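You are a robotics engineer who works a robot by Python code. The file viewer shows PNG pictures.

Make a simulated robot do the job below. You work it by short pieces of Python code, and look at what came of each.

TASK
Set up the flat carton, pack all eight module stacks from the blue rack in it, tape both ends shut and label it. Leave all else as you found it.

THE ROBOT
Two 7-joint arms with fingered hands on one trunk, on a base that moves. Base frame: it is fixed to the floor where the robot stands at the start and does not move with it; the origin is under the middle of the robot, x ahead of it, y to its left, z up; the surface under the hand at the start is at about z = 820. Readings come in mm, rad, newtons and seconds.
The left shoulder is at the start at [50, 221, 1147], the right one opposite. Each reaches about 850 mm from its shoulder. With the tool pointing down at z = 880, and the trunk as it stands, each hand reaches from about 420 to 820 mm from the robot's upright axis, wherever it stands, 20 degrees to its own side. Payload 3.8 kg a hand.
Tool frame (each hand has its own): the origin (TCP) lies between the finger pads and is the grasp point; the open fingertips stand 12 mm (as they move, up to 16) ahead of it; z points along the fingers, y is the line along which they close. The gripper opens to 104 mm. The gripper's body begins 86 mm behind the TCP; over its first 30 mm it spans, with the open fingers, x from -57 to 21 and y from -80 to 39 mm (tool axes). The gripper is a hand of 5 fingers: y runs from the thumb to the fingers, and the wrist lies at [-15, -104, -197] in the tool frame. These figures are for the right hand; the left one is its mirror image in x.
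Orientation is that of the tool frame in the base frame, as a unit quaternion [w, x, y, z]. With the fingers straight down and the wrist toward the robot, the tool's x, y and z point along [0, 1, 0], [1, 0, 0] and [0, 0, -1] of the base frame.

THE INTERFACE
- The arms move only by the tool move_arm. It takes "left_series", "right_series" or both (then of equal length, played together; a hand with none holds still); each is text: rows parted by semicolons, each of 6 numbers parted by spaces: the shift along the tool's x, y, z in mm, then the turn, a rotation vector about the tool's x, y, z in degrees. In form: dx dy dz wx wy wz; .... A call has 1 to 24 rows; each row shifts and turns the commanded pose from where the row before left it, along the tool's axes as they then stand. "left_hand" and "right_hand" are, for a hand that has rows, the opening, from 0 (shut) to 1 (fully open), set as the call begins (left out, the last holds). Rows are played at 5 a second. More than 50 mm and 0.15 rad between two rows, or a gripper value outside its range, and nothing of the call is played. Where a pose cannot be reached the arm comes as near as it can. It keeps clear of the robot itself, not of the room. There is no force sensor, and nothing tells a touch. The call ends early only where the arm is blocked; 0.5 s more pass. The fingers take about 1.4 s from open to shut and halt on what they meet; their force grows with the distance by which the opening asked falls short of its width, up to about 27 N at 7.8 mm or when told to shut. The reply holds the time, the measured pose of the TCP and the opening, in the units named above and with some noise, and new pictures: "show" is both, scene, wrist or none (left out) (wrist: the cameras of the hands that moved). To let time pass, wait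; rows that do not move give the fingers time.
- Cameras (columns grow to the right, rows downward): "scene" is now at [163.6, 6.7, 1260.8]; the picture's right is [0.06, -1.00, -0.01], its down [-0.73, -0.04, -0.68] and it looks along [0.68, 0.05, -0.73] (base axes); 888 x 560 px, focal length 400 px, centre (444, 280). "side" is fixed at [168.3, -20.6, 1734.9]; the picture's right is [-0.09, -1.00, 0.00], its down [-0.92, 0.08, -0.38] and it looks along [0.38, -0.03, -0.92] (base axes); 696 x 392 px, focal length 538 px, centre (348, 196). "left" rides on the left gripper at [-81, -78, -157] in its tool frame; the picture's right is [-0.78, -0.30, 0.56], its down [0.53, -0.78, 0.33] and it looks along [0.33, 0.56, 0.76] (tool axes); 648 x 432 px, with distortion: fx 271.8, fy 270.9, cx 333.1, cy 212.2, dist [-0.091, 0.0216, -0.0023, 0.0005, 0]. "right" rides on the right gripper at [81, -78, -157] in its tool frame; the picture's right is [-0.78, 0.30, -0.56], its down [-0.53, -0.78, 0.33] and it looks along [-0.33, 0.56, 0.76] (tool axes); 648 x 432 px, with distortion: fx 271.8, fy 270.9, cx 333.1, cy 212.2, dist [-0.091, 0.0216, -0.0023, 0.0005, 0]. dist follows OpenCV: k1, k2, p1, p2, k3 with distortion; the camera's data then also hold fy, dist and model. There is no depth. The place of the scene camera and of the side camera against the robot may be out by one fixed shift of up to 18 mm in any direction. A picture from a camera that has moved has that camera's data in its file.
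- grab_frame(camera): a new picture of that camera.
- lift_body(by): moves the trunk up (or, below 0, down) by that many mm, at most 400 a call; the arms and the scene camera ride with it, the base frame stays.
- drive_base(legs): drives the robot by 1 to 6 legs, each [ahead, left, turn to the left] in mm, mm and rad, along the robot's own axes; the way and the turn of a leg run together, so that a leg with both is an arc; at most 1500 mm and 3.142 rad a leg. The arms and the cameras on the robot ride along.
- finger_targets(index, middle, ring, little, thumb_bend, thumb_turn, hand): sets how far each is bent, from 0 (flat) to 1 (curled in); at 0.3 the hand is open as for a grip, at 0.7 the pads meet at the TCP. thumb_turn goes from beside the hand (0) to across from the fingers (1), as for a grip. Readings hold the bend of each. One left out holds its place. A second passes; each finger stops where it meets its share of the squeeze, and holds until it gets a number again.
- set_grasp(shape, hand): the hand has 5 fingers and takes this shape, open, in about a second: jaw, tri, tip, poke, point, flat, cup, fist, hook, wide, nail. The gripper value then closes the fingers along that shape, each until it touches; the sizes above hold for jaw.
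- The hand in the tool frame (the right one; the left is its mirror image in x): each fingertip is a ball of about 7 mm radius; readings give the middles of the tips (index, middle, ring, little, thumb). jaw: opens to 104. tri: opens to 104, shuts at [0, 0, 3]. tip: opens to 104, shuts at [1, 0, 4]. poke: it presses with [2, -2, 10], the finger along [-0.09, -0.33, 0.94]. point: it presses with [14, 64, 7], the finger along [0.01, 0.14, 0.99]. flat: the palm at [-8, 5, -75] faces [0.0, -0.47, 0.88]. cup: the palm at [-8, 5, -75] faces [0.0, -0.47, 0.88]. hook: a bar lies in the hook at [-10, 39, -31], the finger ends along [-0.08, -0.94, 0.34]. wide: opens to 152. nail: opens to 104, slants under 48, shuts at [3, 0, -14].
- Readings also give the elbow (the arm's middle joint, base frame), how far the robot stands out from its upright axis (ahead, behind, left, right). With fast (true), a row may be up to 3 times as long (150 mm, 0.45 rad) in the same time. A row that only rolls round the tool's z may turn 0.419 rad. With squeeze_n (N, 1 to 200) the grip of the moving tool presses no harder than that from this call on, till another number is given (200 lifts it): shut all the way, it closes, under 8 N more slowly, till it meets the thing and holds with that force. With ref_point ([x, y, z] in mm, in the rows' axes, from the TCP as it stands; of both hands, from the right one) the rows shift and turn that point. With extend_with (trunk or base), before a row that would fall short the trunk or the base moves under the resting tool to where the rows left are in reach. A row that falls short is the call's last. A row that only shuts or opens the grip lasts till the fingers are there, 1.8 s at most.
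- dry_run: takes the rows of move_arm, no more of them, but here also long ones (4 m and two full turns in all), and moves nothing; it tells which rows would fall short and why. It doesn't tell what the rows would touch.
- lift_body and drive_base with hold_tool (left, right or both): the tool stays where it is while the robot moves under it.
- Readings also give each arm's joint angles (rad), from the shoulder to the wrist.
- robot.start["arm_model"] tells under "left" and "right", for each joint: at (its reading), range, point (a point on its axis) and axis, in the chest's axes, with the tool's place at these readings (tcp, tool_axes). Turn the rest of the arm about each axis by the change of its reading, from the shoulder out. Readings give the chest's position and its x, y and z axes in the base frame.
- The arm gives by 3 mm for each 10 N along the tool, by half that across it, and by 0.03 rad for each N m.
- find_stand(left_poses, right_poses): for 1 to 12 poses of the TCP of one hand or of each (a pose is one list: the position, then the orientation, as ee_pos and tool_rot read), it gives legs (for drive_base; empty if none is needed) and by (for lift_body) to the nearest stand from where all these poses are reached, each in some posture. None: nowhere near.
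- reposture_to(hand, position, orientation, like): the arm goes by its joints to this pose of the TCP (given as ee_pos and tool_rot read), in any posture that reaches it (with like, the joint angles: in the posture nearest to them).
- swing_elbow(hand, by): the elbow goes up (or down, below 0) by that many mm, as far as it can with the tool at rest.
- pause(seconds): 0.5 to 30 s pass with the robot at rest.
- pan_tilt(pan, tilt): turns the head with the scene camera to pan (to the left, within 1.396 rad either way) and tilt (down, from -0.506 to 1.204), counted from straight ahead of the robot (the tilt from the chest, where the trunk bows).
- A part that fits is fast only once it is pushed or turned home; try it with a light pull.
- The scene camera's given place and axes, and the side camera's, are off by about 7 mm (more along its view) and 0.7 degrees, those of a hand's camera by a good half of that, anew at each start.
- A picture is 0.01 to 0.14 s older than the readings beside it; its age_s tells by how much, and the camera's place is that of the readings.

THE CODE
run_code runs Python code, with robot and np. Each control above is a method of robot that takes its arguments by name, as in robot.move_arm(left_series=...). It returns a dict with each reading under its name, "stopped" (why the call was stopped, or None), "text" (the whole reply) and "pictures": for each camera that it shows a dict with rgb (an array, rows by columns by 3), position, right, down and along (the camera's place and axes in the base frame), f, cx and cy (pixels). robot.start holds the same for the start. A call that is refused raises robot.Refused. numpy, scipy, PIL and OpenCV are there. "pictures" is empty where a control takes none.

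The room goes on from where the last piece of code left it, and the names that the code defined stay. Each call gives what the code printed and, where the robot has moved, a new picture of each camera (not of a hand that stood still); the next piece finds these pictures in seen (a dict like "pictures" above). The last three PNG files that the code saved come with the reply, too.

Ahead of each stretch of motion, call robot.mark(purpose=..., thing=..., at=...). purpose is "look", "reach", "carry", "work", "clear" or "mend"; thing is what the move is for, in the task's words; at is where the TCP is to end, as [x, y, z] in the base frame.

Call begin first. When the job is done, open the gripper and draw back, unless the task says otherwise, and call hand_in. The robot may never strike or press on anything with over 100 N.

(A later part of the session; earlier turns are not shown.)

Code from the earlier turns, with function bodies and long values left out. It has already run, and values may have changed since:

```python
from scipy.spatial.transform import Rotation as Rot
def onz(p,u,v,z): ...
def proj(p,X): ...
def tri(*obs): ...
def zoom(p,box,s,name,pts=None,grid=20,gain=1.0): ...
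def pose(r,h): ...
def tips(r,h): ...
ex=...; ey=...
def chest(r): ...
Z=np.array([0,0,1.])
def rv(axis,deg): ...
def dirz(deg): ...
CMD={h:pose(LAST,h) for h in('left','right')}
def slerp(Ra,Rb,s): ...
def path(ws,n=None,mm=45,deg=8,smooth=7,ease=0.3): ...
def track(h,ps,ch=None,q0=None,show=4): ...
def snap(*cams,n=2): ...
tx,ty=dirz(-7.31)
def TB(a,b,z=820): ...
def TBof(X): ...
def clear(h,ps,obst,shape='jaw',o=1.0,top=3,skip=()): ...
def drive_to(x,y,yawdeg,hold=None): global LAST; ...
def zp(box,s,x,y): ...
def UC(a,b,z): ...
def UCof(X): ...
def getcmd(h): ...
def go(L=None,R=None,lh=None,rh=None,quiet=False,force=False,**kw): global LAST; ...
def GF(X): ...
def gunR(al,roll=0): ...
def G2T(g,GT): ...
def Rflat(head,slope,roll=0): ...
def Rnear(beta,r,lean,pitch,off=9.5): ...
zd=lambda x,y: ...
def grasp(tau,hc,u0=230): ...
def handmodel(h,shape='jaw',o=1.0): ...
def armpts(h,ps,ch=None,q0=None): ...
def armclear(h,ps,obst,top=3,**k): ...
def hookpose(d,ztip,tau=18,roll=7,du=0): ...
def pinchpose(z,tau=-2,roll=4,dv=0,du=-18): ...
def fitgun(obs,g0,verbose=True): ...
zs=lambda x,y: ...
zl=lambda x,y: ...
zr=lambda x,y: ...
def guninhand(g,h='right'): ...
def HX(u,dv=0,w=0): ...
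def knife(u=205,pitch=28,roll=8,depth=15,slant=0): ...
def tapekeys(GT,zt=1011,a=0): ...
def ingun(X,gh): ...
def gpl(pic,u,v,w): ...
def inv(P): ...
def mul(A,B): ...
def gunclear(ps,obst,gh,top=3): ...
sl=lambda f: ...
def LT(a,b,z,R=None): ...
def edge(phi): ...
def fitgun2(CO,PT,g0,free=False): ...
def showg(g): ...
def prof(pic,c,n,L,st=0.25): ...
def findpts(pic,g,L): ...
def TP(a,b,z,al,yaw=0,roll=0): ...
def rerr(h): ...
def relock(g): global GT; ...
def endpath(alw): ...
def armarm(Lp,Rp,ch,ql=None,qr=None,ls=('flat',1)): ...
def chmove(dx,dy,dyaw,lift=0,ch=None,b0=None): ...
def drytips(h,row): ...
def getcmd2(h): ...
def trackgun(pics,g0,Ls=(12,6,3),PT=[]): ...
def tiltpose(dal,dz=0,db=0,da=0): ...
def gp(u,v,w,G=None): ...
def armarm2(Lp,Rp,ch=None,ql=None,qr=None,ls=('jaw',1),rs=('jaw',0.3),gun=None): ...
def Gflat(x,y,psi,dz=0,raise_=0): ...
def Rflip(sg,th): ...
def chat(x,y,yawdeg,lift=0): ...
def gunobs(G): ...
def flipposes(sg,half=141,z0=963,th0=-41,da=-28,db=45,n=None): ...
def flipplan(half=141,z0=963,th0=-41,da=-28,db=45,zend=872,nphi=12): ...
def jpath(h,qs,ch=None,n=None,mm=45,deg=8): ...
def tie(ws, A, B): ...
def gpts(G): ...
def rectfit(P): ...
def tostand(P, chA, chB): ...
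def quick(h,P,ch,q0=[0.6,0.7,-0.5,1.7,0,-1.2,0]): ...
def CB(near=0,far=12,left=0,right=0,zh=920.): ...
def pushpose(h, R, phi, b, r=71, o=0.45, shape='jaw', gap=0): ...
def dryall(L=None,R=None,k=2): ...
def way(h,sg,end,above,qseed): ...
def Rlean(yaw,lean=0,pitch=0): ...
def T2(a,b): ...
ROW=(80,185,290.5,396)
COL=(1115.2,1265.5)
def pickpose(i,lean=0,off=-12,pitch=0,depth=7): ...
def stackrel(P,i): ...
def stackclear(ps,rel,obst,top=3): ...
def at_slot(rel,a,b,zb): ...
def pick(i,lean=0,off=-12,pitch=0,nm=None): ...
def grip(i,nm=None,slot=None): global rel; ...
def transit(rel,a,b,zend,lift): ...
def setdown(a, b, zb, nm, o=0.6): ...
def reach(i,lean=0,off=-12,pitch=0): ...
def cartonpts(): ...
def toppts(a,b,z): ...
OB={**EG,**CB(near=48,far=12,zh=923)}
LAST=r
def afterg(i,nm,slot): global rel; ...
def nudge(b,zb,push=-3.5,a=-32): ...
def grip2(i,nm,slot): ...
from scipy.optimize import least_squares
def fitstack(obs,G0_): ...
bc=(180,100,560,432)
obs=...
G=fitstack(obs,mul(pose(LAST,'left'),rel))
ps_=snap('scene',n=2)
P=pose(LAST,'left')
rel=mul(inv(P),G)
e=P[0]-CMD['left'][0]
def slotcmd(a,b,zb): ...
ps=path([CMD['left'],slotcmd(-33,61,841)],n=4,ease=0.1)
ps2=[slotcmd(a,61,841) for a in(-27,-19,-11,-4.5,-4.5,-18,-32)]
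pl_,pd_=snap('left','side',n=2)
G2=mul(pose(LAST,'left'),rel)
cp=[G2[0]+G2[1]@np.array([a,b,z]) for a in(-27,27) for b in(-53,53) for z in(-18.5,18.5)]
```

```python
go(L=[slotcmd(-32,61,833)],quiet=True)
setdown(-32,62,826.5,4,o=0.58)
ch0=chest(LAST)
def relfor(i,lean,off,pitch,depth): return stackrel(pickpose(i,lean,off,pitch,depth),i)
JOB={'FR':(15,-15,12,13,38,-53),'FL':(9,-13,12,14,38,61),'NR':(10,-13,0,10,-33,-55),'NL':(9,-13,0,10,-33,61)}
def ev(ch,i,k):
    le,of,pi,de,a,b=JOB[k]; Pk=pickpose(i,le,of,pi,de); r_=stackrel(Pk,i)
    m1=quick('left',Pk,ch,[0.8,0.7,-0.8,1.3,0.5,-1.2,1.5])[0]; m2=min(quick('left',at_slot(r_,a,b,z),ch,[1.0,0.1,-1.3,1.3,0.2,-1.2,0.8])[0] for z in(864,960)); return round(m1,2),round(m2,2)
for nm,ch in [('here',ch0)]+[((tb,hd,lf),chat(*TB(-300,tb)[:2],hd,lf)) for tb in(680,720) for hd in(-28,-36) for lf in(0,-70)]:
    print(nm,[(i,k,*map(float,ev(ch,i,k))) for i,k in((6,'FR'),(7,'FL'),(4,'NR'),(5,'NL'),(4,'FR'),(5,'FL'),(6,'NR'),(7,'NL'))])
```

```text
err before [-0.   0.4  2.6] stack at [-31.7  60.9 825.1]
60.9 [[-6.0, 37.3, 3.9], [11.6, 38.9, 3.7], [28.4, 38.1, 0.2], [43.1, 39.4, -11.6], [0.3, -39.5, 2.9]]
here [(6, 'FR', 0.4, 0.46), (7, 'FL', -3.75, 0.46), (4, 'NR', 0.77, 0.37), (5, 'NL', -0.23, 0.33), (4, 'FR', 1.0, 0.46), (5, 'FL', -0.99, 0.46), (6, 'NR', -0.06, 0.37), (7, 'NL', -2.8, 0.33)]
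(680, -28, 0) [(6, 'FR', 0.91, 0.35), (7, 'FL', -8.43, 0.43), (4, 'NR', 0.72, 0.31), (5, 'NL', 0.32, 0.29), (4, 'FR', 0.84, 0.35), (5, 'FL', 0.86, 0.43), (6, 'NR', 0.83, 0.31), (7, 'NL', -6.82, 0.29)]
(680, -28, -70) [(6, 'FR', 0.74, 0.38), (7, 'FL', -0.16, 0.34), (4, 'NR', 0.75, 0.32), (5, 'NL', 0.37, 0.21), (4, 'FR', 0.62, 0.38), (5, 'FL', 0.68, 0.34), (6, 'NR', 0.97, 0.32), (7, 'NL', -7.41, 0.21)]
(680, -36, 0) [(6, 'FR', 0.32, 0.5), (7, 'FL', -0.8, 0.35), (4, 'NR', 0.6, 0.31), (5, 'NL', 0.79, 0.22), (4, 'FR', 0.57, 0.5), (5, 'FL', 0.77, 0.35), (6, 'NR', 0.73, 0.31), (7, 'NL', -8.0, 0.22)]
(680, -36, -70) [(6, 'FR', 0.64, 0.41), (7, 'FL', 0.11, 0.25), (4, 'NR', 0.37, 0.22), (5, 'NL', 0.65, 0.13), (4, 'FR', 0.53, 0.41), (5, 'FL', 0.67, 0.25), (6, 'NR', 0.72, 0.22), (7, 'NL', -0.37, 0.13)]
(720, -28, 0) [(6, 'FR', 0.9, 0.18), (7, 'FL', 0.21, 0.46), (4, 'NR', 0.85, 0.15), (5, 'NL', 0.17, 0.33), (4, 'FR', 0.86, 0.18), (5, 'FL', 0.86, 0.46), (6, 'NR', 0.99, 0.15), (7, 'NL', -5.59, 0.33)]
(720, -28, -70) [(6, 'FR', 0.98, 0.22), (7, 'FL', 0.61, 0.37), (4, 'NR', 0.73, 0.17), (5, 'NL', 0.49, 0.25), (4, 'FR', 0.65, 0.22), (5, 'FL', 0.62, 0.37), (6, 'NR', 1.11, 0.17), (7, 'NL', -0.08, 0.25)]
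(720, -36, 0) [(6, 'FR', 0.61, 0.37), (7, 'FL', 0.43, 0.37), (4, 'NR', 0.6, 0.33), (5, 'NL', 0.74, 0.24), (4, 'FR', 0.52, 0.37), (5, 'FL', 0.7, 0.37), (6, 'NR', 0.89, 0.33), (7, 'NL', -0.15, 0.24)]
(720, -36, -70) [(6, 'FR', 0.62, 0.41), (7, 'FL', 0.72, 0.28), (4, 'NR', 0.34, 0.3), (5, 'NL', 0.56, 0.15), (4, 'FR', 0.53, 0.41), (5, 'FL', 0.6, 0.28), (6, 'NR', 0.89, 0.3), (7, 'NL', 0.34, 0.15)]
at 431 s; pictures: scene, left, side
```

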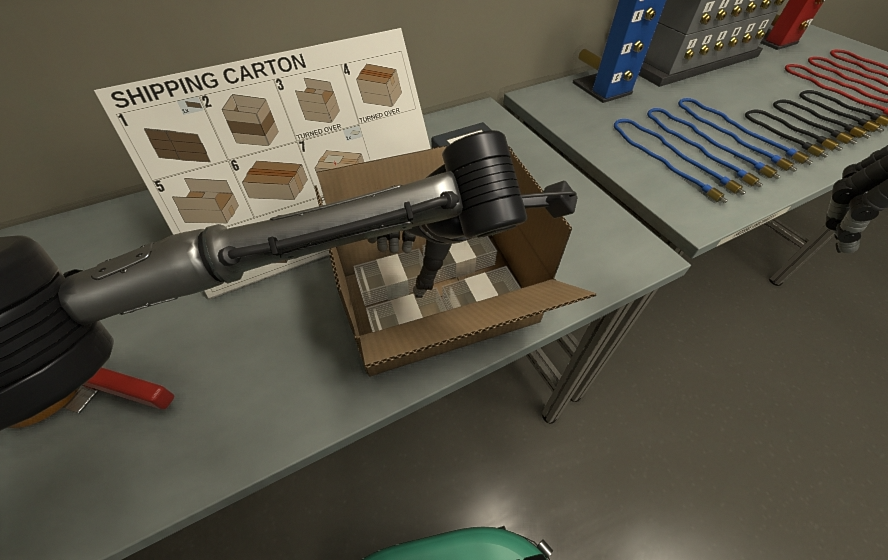

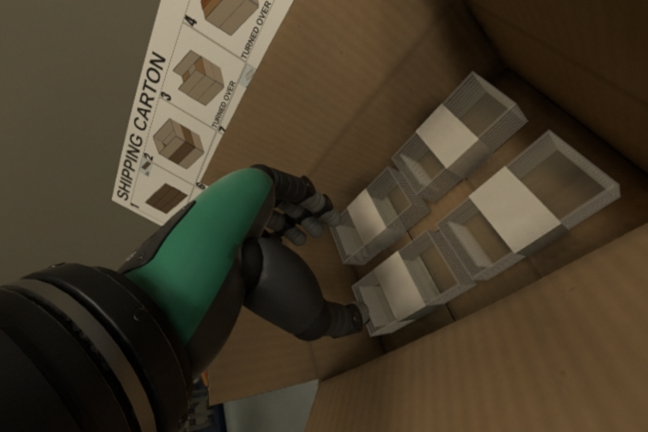

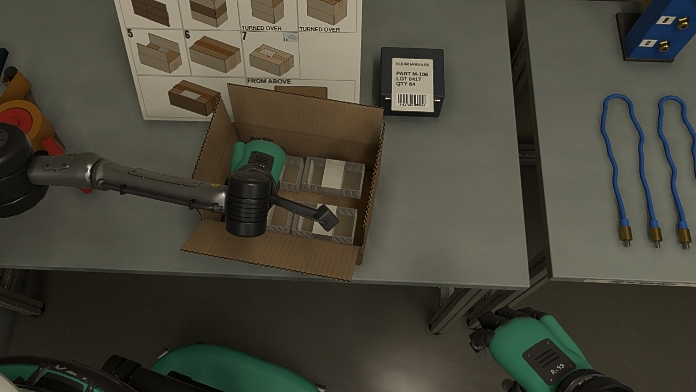

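```python
def pickP(i,k): le,of,pi,de,a,b=JOB[k]; return pickpose(i,le,of,pi,de)
Pk=pickP(4,'FR'); S=CMD['left']; a,b,z=UCof(S[0])
Mid=(TB(215,930,1010),slerp(S[1],rv(Z,13)@Pk[1],.85))
ps=path([S,(UC(a*.5,45,1038),slerp(S[1],Mid[1],.25)),(UC(15,130,1054),slerp(S[1],Mid[1],.45)),(UC(25,230,1045),slerp(S[1],Mid[1],.6)),Mid],smooth=10)
print(len(ps),track('left',ps,show=0)[1:]); clear('left',ps,OB,'jaw',0.75)
b2=TB(-300,730); c_=chat(b2[0],b2[1],-36); Pq=tostand(Mid,ch0,c_); print(Pq[0]); clear('left',[Pq],OB,'jaw',.75)
robot.mark(purpose='reach',thing='module stack 5 in the blue rack',at=[float(x) for x in Pk[0]])
go(L=ps,lh=0.75,quiet=True)
r=drive_to(b2[0],b2[1],-36)
S=CMD['left']; ps=path([S,(Pk[0]+Z*66-ty*25,Pk[1]),(Pk[0]+Z*38,Pk[1]),Pk],smooth=10)
print(len(ps),track('left',ps,show=0)[1:]); clear('left',ps[:-3],OB,'jaw',0.75); armclear('left',ps,OB)
go(L=ps[:-2],quiet=True)
def showpick(i,name='a.png'):
    global pl_
    pl_=snap('left',n=2); cp=[TB(ROW[i//2]+a,COL[i%2]+b,884) for a in(-27,27) for b in(-53,-17,17,53)]
    zoom(pl_,(180,130,560,432),2.8,name,gain=1.6,pts=proj(pl_,cp))
showpick(4)
pd_=snap('side',n=3); zoom(pd_,(160,70,400,300),5,'b.png',gain=1.6,pts=proj(pd_,cartonpts()+toppts(54,-53,864)+toppts(48,61,864)+toppts(-34,-54,864)+toppts(-32,61,864)))
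```

```text
15 (np.float64(0.005783075048639377), np.float64(0.043063585301964524))
left clear: [((24, 'thumb', 4), 'leftF'), ((42, 'thumb', 0), 'nearF'), ((43, 'thumb', 0), 'nearW')]
[ 742.7  537.4 1010. ]
left clear: [((111, 'thumb', 0), 'gunN'), ((111, 'thumb', 0), 'gunR'), ((128, 'thumb', 0), 'gunH')]
left [ 744.4  539.4 1009. ] err [0. 0. 0.] 0.0deg w 78.0 q [1.36, 1.94, -1.52, 2.26, 0.82, -0.71, 1.2] elb [410.0, 858.0, 1252.0]
right [ 116.   -81.6 1081.3] err [0. 0. 0.] 0.0deg w 32.6 q [-0.46, 0.88, 1.13, 2.14, 1.76, -1.79, -0.7] elb [-160.0, 74.0, 1079.0]
t 436.8 stopped None chest [138.1, 430.5, 1232.0] base [144.9, 424.4, -0.631]
7 (np.float64(0.030148505005076397), np.float64(0.3015130525420804))
left clear: [((39, 'thumb', 3), 'rack'), ((56, 'thumb', 3), 'gunR'), ((77, 'idx', 3), 'gunN')]
left arm clear: [((91, 9, 6), 'rack'), ((161, 9, 6), 'table'), ((184, 9, 6), 'gunR')]
at 438 s; pictures: scene, right, left, side, a.png, b.png
```

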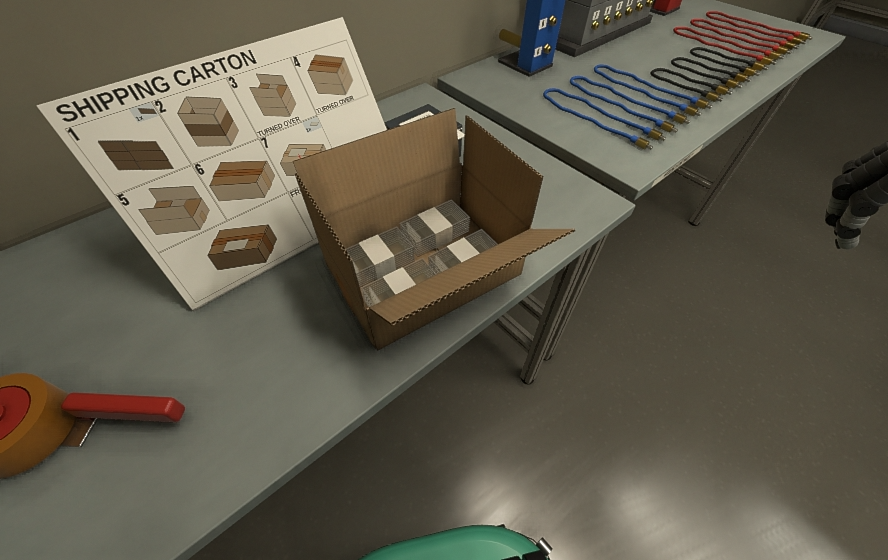

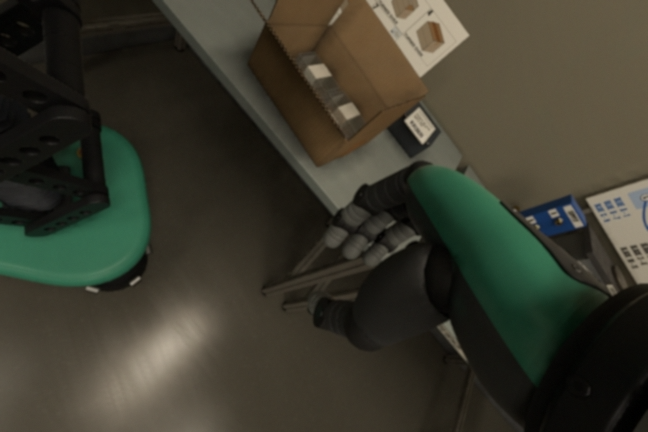

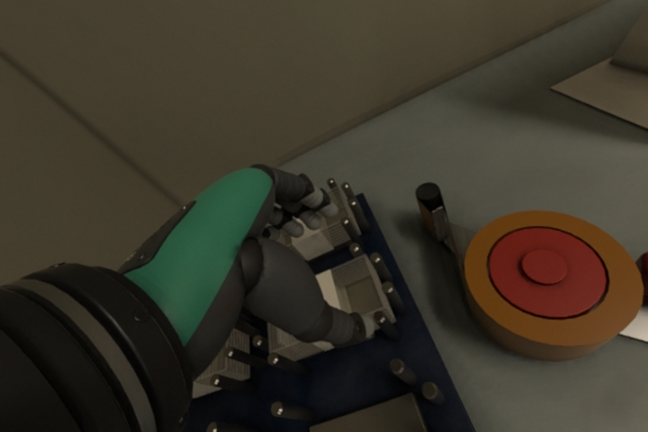

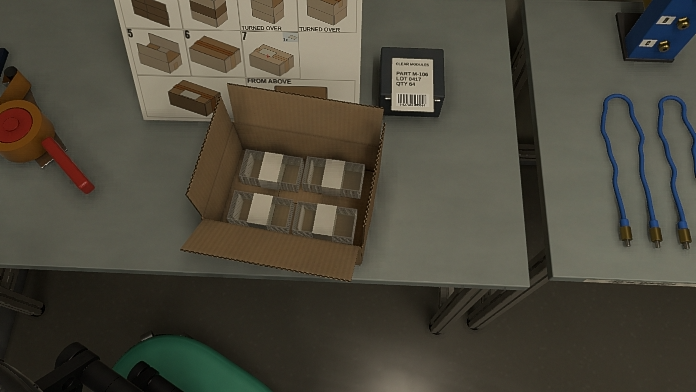

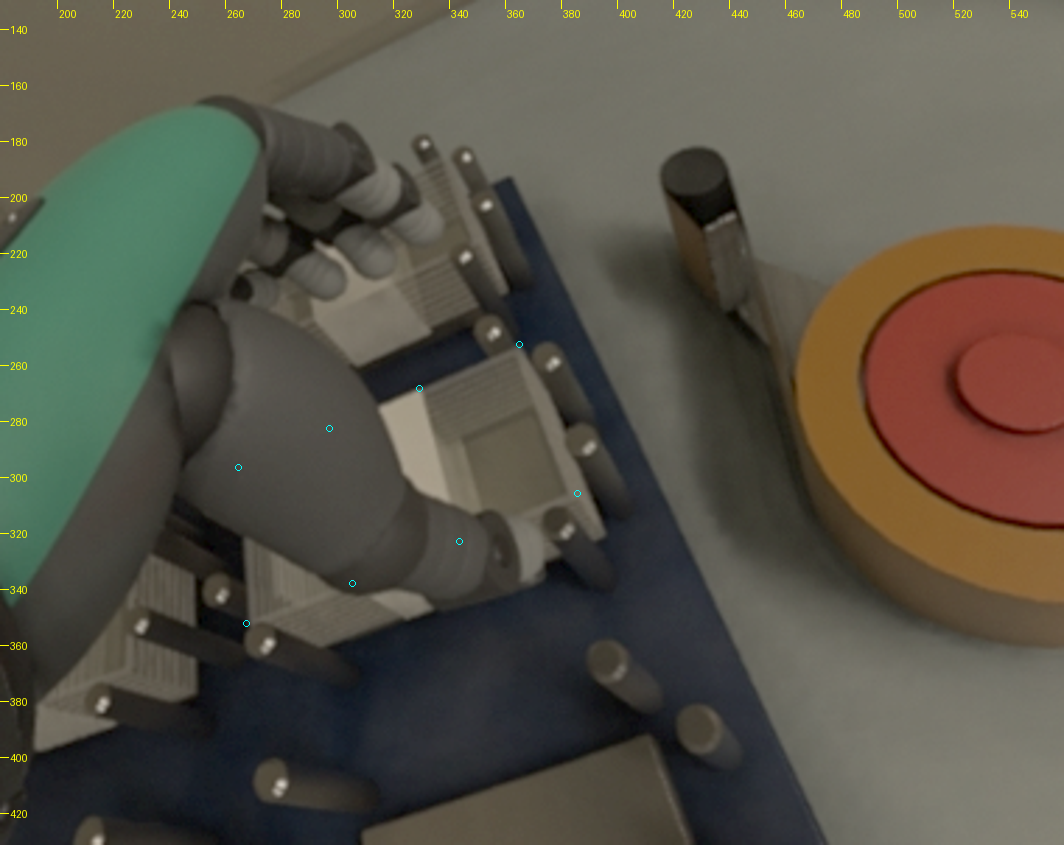

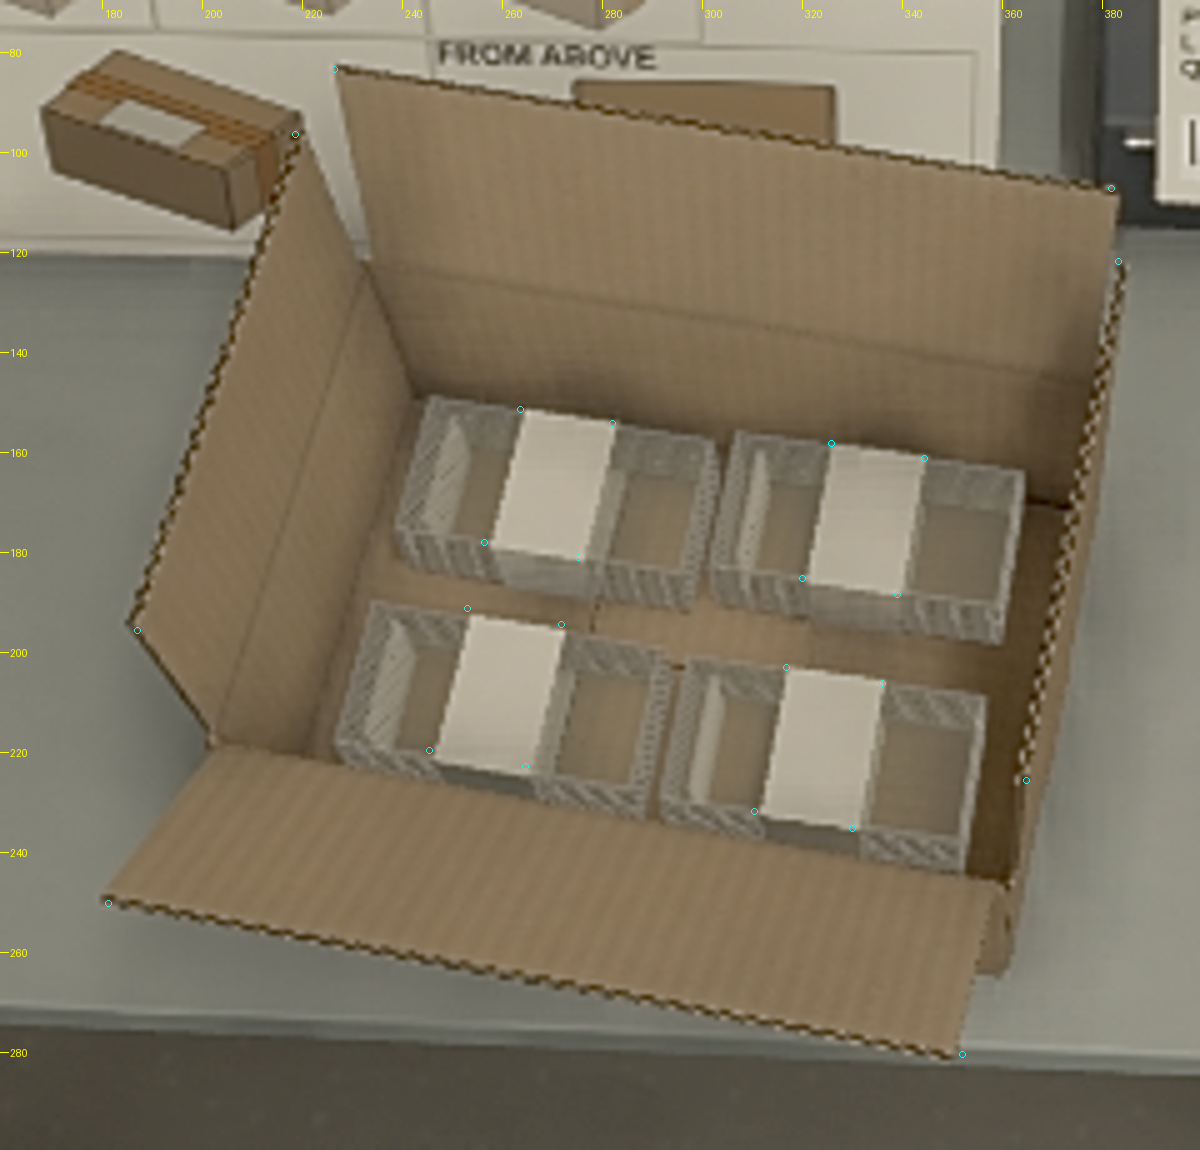

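```python
JOB={'FR':(15,-15,12,16,38,-53),'FL':(10,-14,12,17,37,60),'NR':(10,-14,0,11,-33,-55),'NL':(10,-14,0,11,-33,60)}
Pk=pickP(4,'FR')
go(L=[(Pk[0]+Z*25,Pk[1]),(Pk[0]+Z*6,Pk[1]),Pk],quiet=True); print([TBof(t)[0].round(1) for t in tips(LAST,'left')])
def afterg(i,nm,slot):
    global rel
    P=pose(LAST,'left'); G=mul(P,stackrel(P,i)); T=tips(LAST,'left'); d=((T[:3].mean(0)+T[4])/2-G[0])@tx
    rel=mul(inv(P),(G[0]+tx*d,G[1])); print('shift',round(d,1),'rel',rel[0])
    robot.mark(purpose='carry',thing='module stack %d into the carton'%nm,at=[float(x) for x in at_slot(rel,*slot)[0]])
    p,R=CMD['left']; return [(p+Z*z,R) for z in(8,28,56)]
up=grip2(4,5,(38,-53,864))
go(L=up,quiet=True); print(LAST['left_fingertips'])
def showheld(name='a.png',extra=[]):
    global pl_
    pl_=snap('left',n=2); G=mul(pose(LAST,'left'),rel); cp=[G[0]+G[1]@np.array([a,b,z]) for a in(-27,27) for b in(-53,-17,53) for z in(-18.5,18.5)]
    zoom(pl_,(180,100,560,432),3,name,gain=1.8,pts=proj(pl_,cp+extra))
showheld()
```

```text
[array([ 335.8, 1091.8,  876. ]), array([ 335.9, 1107.4,  872. ]), array([ 336. , 1123.9,  871.8]), array([ 333.9, 1142. ,  881.4]), array([ 244.6, 1097.5,  856.6])]
grip 44.9 [[-6.0, 30.9, 4.6], [10.8, 31.6, 4.0], [27.1, 31.2, -0.2], [42.6, 33.3, -12.1], [-0.6, -33.6, 3.0]]
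shift -1.2 rel [18.3 -1.1 -1. ]
[[-5.1, 30.8, 3.7], [10.8, 31.6, 4.0], [27.5, 29.9, -1.1], [41.7, 32.3, -12.0], [-0.7, -34.2, 2.7]]
at 443 s; pictures: scene, left, side, a.png
```

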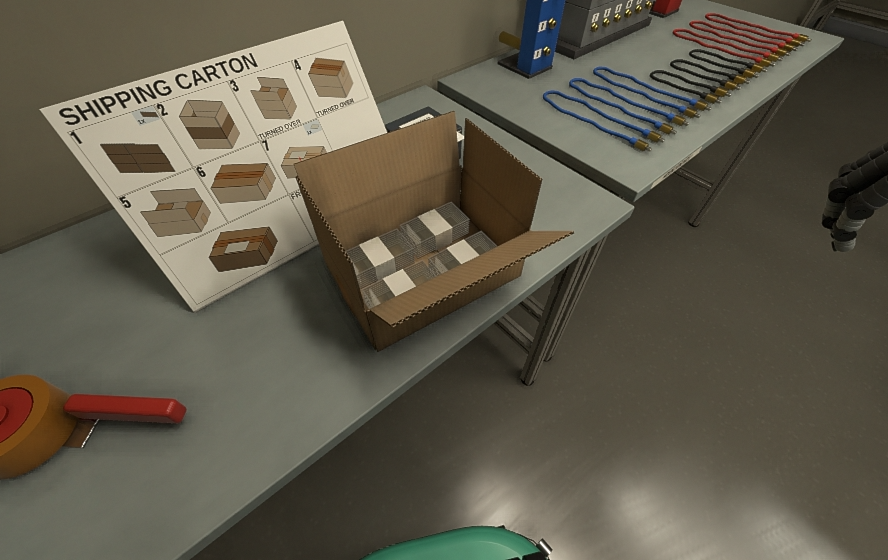

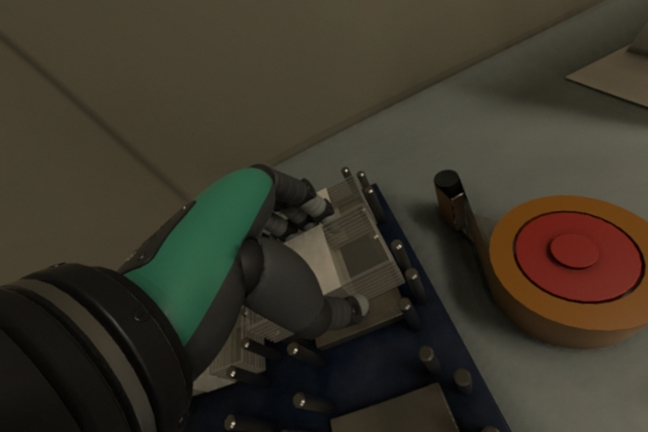

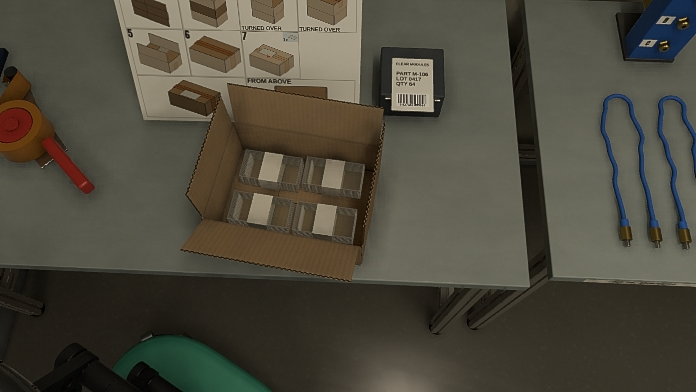

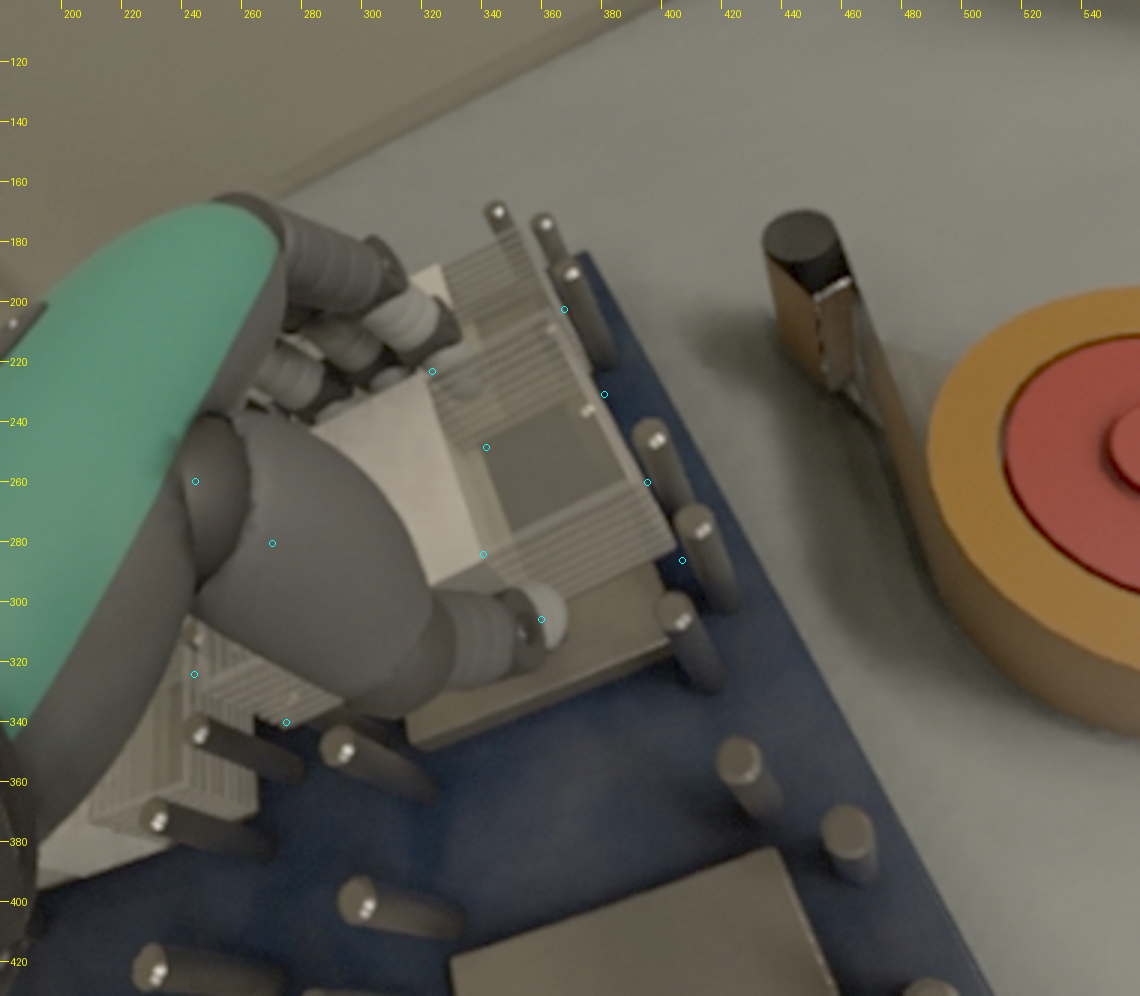

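```python
def transit(rel,a,b,zend,lift):
    P=at_slot(rel,a,b,zend); S=lift[-1]; ta,tb,_=TBof(S[0])[0]
    ws=[S,(S[0]+Z*25-ty*12,S[1]),(TB((ta+240)/2,(tb+640)/2,1020),slerp(S[1],P[1],.4)),at_slot(rel,40,215,1040),at_slot(rel,(25+a)/2,60 if b<0 else 52,1040)]
    ws+=[at_slot(rel,a*.75,b+10 if b<0 else 48,975 if b<0 else 995),at_slot(rel,a-(4 if a>0 else 0),b,zend+45),P]
    return lift+path(ws,smooth=12)
psL=transit(rel,37,-53,872,[CMD['left']])[1:]; fin=[at_slot(rel,38,-53,863)]
print(len(psL),track('left',psL+fin,show=0)[1:]); stackclear(psL,rel,OB); clear('left',psL+fin,OB,'jaw',0.56,top=4); armclear('left',psL+fin,OB)
go(L=psL,quiet=True); print(UCof(mul(pose(LAST,'left'),rel)[0]-Z*18.5),LAST['left_elbow'],LAST['left_fingertips'])
showheld(extra=[UC(54+da,-106,z) for da in(-27,27) for z in(864,827)])
```

```text
24 (np.float64(0.017545033928705656), np.float64(0.1323125188002483))
stack clear: [((23, 23), 'rightW'), ((24, 22), 'rightF'), ((26, 23), 'farW')]
left clear: [((-1, 'mid', 24), 'farF'), ((-1, 'mid', 24), 'farW'), ((17, 'cam', 24), 'rightF'), ((25, 'wrist', 24), 'nearF')]
left arm clear: [((33, 9, 24), 'nearF'), ((36, 7, 24), 'leftF'), ((72, 9, 24), 'nearW')]
[ 36.9 -53.8 872.6] [491.0, 388.9, 1129.6] [[-6.8, 3.2, 4.5], [10.9, 5.2, 2.6], [27.4, 2.7, -0.3], [42.9, 5.9, -11.8], [0.4, 2.1, -0.2]]
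at 448 s; pictures: scene, left, side, a.png
```

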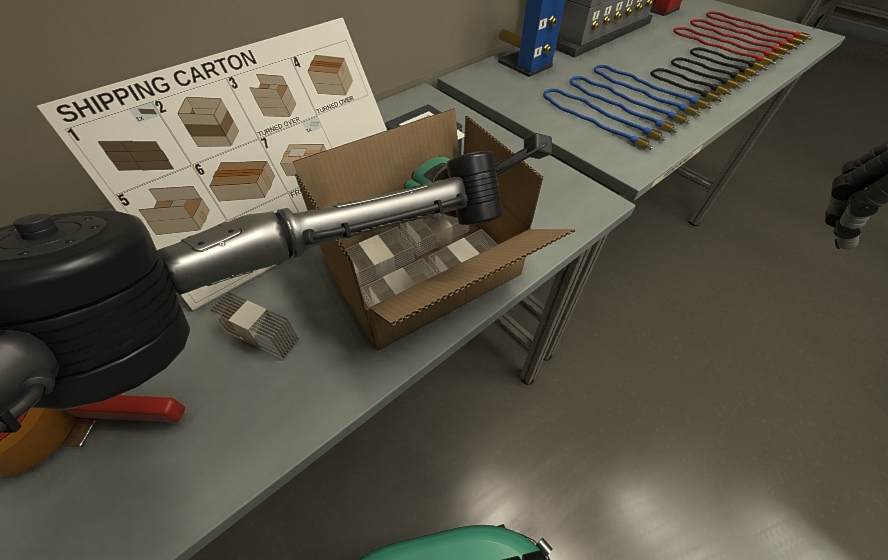

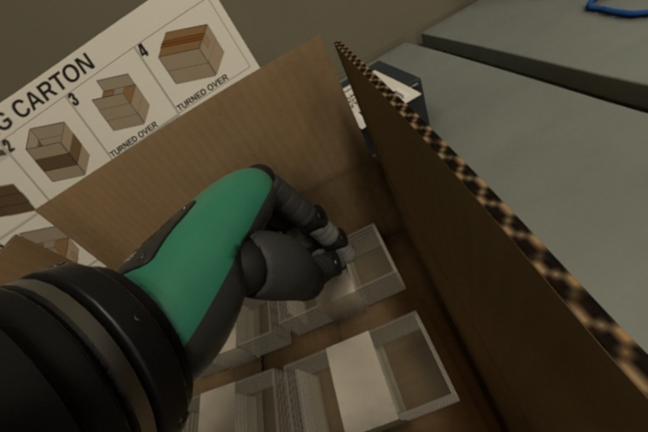

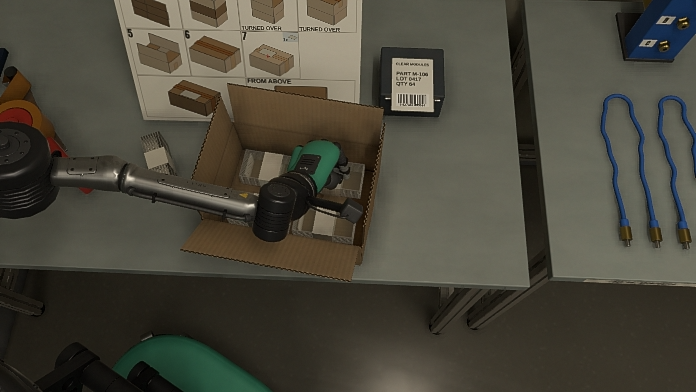

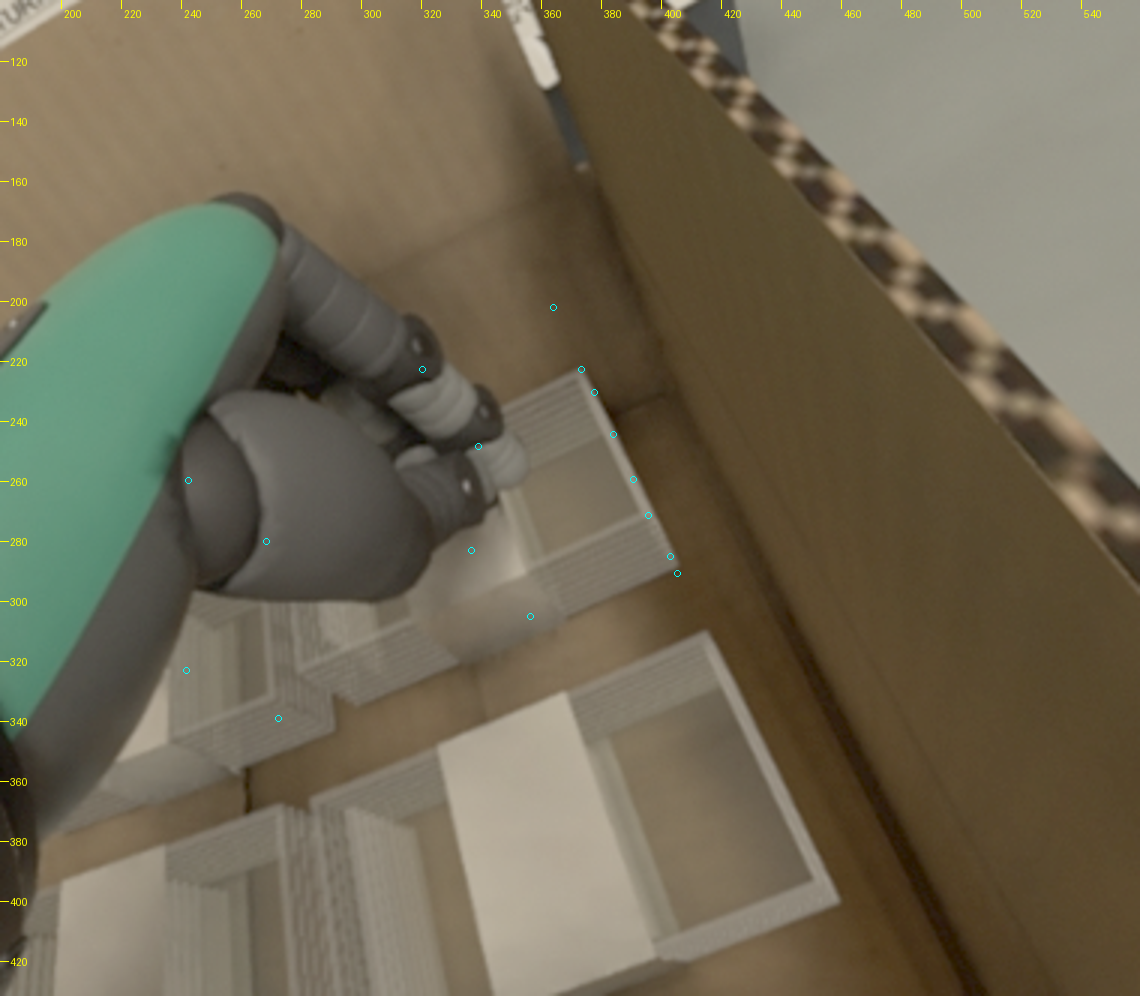

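```python
ps_,pd_=snap('scene','side',n=8)
zoom(ps_,(190,270,320,380),9,'a.png',gain=1.4,grid=10); zoom(pd_,(120,110,210,190),12,'b.png',gain=1.5,grid=10)
```

```text
at 448 s; pictures: a.png, b.png
```

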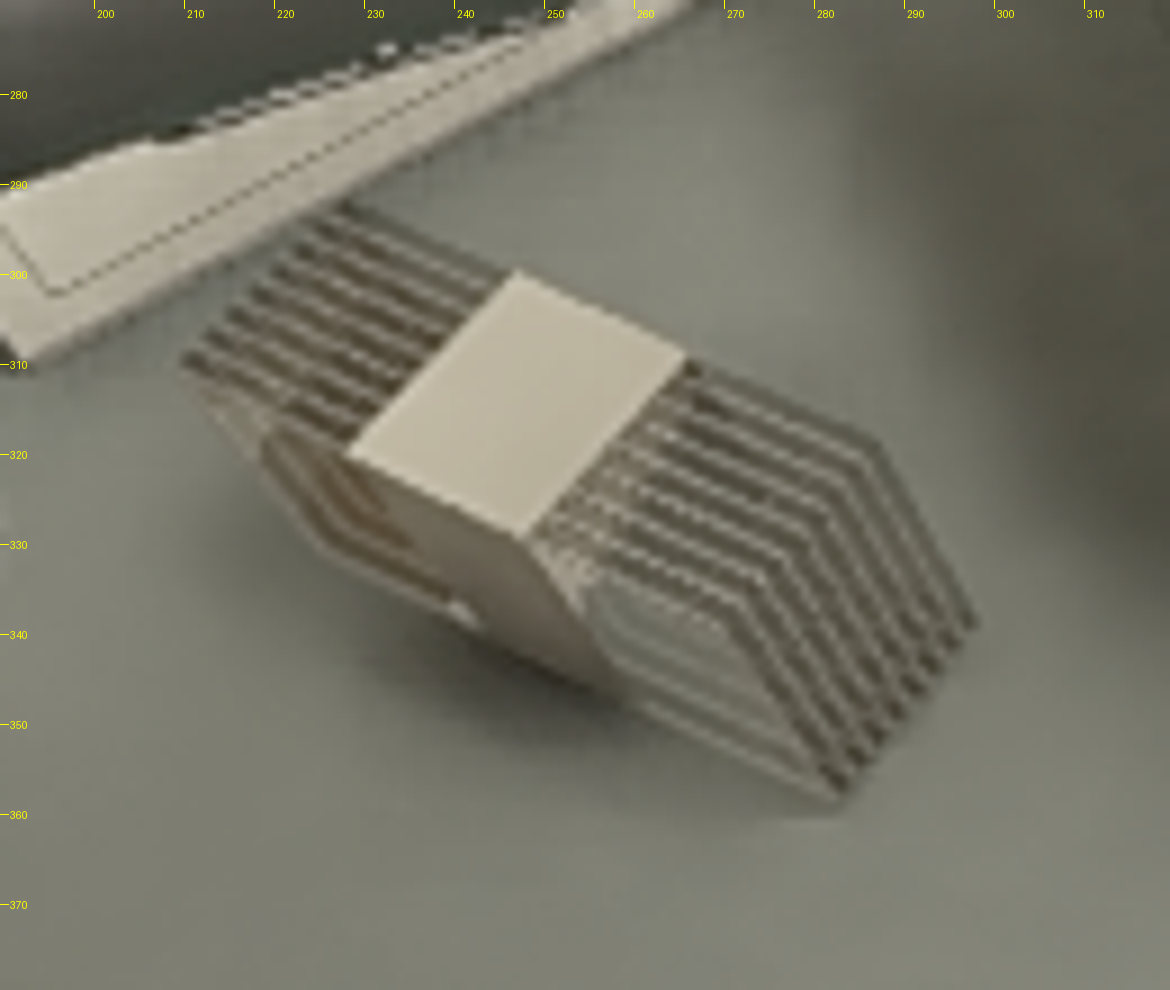

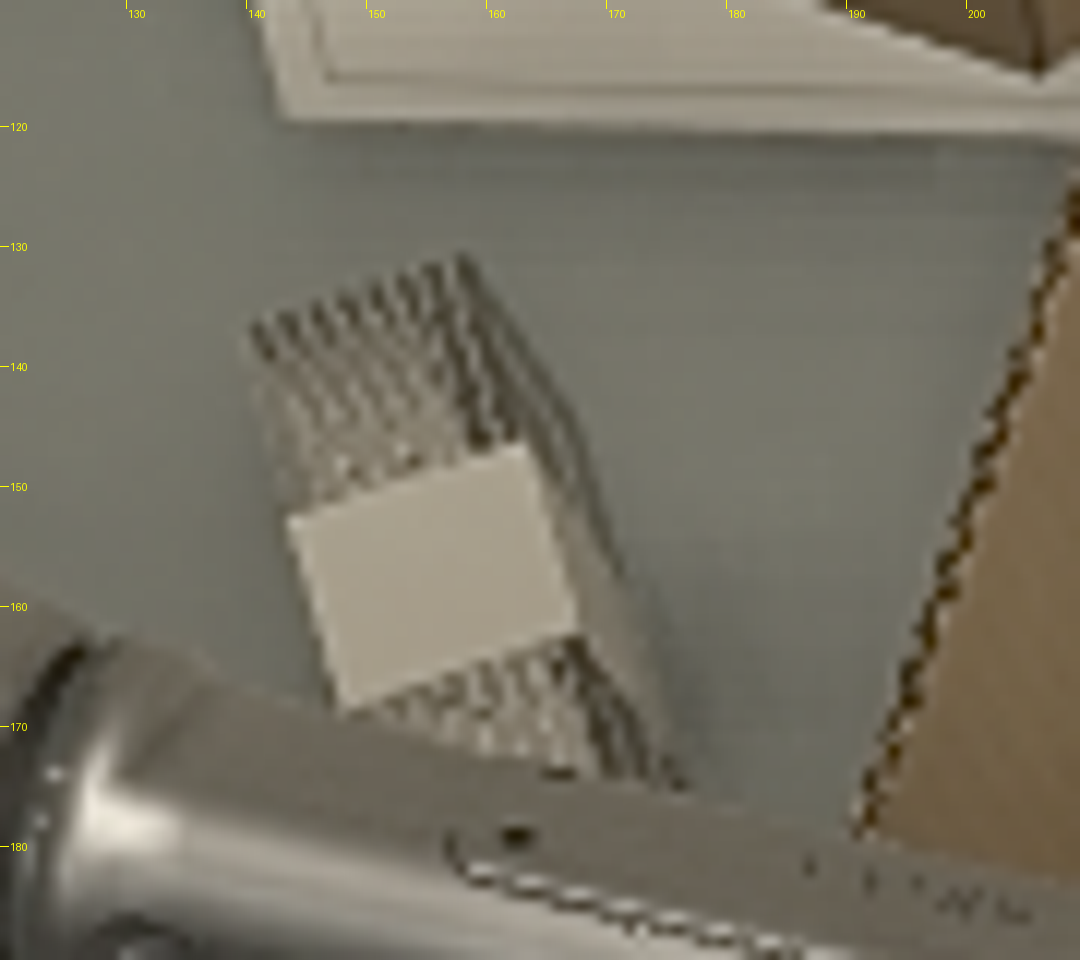

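```python
ba=(190,270,320,380); bb=(120,110,210,190)
Q=[]
for a,b in(((517,270),(525,440)),((690,355),(580,632)),((525,540),(340,715)),((347,453),(287,518))):
    X,e=tri((ps_,*zp(ba,9,*a)),(pd_,*zp(bb,12,*b))); Q.append(X); print(X,np.round(e,1),onz(pd_,*zp(bb,12,*b),874.5),onz(ps_,*zp(ba,9,*a),874.5))
Q=np.array(Q); fc=Q.mean(0); d=(Q[0]-Q[1])+(Q[3]-Q[2]); w=(Q[3]-Q[0])+(Q[2]-Q[1])
print(fc,np.degrees(np.arctan2(d[1],d[0])),np.degrees(np.arctan2(w[1],w[0]))-90,np.linalg.norm(d)/2,np.linalg.norm(w)/2,TBof(fc),UCof(fc))
E=[onz(ps_,*zp(ba,9,*a),874) for a in((182,358),(342,200),(880,440),(730,610))]; print(E,[np.linalg.norm(E[i]-E[i-1]).round(1) for i in range(4)])
print(onz(pd_,*zp(bb,12,280,122),821),TBof(onz(pd_,*zp(bb,12,280,122),821)))
```

```text
[650.7 286.8 875.1] [0.8 0.8] [650.2 286.5 874.5] [652.1 287.1 874.5]
[618.4 277.5 873.7] [0.7 0.7] [617.3 276.8 874.5] [618.5 277.9 874.5]
[607.1 311.9 874.5] [0.7 0.7] [606.5 311.4 874.5] [607.9 312.2 874.5]
[640.5 321.7 874.3] [0.5 0.5] [639.9 321.3 874.5] [640.9 322.  874.5]
[629.2 299.5 874.4] 16.241351429857204 17.187983197127068 34.172418153561054 36.26280366120673 [[190.9 666.4 874.4]] [ 24.6 263.1 874.4]
[array([675.5, 330. , 874. ]), array([685. , 298.3, 874. ]), array([584.6, 267.3, 874. ]), array([575.9, 298.6, 874. ])] [np.float64(104.5), np.float64(33.1), np.float64(105.1), np.float64(32.5)]
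[742.2 347.6 821. ] [[296.9 728.5 821. ]]
at 448 s; pictures: none, as the robot has not moved
```

```python
FH=16.6; fd,fn=dirz(FH); FC=np.array([629.4,299.3,0]); PV=FC+fn*18+Z*820
Rf=Rlean(FH-90,15,0); tipM=np.array([11,46,4.2]); print((Rf@np.array([15,-104,-197.])).round())
def tippose(phi,back=0):
    a=np.radians(phi); x,z=-43-back,46; c=PV+fn*(x*np.cos(a)+z*np.sin(a))+Z*(-x*np.sin(a)+z*np.cos(a))
    return (c-Rf@tipM+fd*(-4),Rf)
T0_=tippose(0,6); S=CMD['left']
ws=[S,(UC(20,-45,975),S[1]),(UC(15,20,1040),slerp(S[1],Rf,.15)),(UC(15,140,1056),slerp(S[1],Rf,.45)),(UC(15,245,1035),slerp(S[1],Rf,.85)),(T0_[0]+Z*70,Rf),T0_]
psL=path(ws,smooth=10); TA=[tippose(f) for f in(0,7,14,21,28,35,41)]
OB2={**OB,'stk':('box',FC+Z*847,np.column_stack([fd,fn,Z]),np.array([53,18,27.]))}
Gf_=(PV+fn*27+Z*20-fd*15,Rf)
print(len(psL),track('left',psL+TA+[Gf_],show=5)[1:]); clear('left',psL[2:],OB2,'jaw',0.75,top=4); clear('left',TA+[Gf_],OB,'jaw',0.75,top=4); armclear('left',psL+TA+[Gf_],OB); dryall(psL+TA+[Gf_])
```

```text
[ 33. 118. 186.]
left 0 [552.3 -16.5 921.9] [1.31, 0.01, -1.6, 1.24, 0.37, -1.33, 1.87] e 0 0 elb [ 508.  399. 1135.] wr [ 433.   83. 1083.]
left 5 [ 570.3  115.  1046.6] [1.44, 0.6, -1.41, 1.96, 0.68, -1.36, 1.53] e 0 0 elb [ 589.  548. 1185.] wr [ 489.  236. 1217.]
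left 10 [ 614.4  291.  1010.4] [1.34, 1.26, -1.35, 2.06, 1.52, -0.85, 0.31] e 0 0 elb [ 551.  735. 1202.] wr [ 630.  416. 1195.]
left 15 [610.4 315.6 872.9] [1.1, 1.22, -1.45, 1.9, 1.55, -0.61, -0.03] e 0 0 elb [ 547.  731. 1166.] wr [ 643.  434. 1060.]
left 20 [600.7 348.3 889.2] [1.07, 1.35, -1.42, 2.01, 1.6, -0.62, -0.07] e 0 0 elb [ 531.  761. 1183.] wr [ 634.  467. 1076.]
left 22 [602.2 338.1 840. ] [1.0, 1.25, -1.45, 1.9, 1.56, -0.54, -0.09] e 0 0 elb [ 539.  742. 1161.] wr [ 635.  457. 1027.]
15 (np.float64(0.001974136624173012), np.float64(0.38829203540969814))
left clear: [((6, 'idx', 12), 'stk'), ((24, 'thumb', 4), 'leftF'), ((27, 'ring', 0), 'farF'), ((39, 'ring', 12), 'table')]
left clear: [((6, 'ring', 7), 'table'), ((25, 'thumb', 7), 'gunH'), ((70, 'lit', 7), 'sign'), ((91, 'idx', 0), 'leftW')]
left arm clear: [((58, 7, 0), 'leftF'), ((59, 9, 0), 'nearF'), ((102, 9, 0), 'rightF')]
every row is in reach
at 448 s; pictures: scene, side
```

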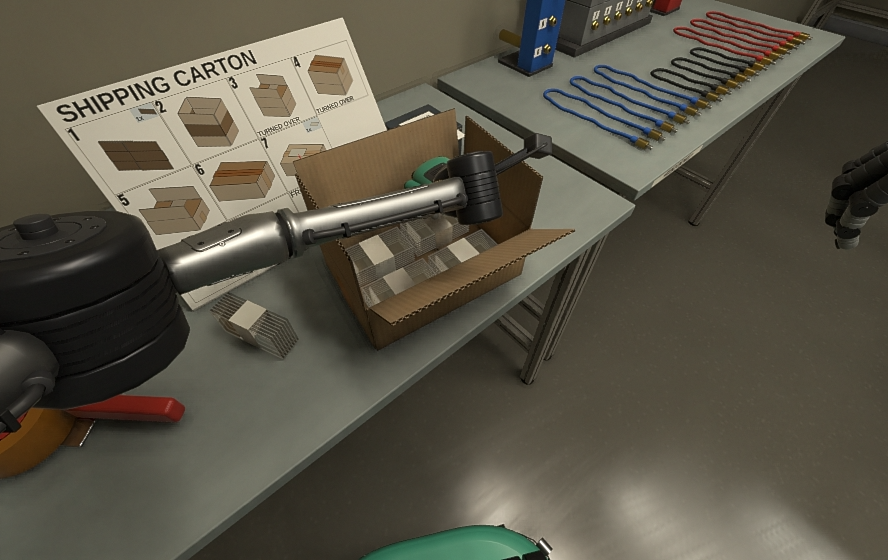

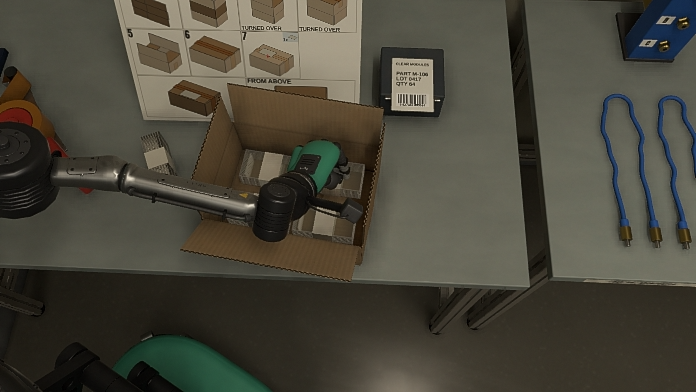

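```python
robot.mark(purpose='mend',thing='module stack 5, fallen on the table: lay it flat',at=[float(x) for x in TA[-1][0]])
go(L=psL[:2],quiet=True); go(L=psL[2:],lh=0.75,quiet=True)
print([((t-PV)@np.column_stack([fd,fn,Z])).round(1) for t in tips(LAST,'left')])
go(L=TA,quiet=True)
pl_,pd_,ps_=snap('left','side','scene',n=3); zoom(pl_,(180,100,560,432),3,'a.png',gain=1.8)
```

```text
[array([-23.7, -51.6,  51.1]), array([ -6.9, -51.4,  46.5]), array([  9.7, -52.9,  45.8]), array([ 27.8, -50.3,  55.3]), array([-16.6,  41.8,  51.1])]
at 455 s; pictures: scene, left, side, a.png
```

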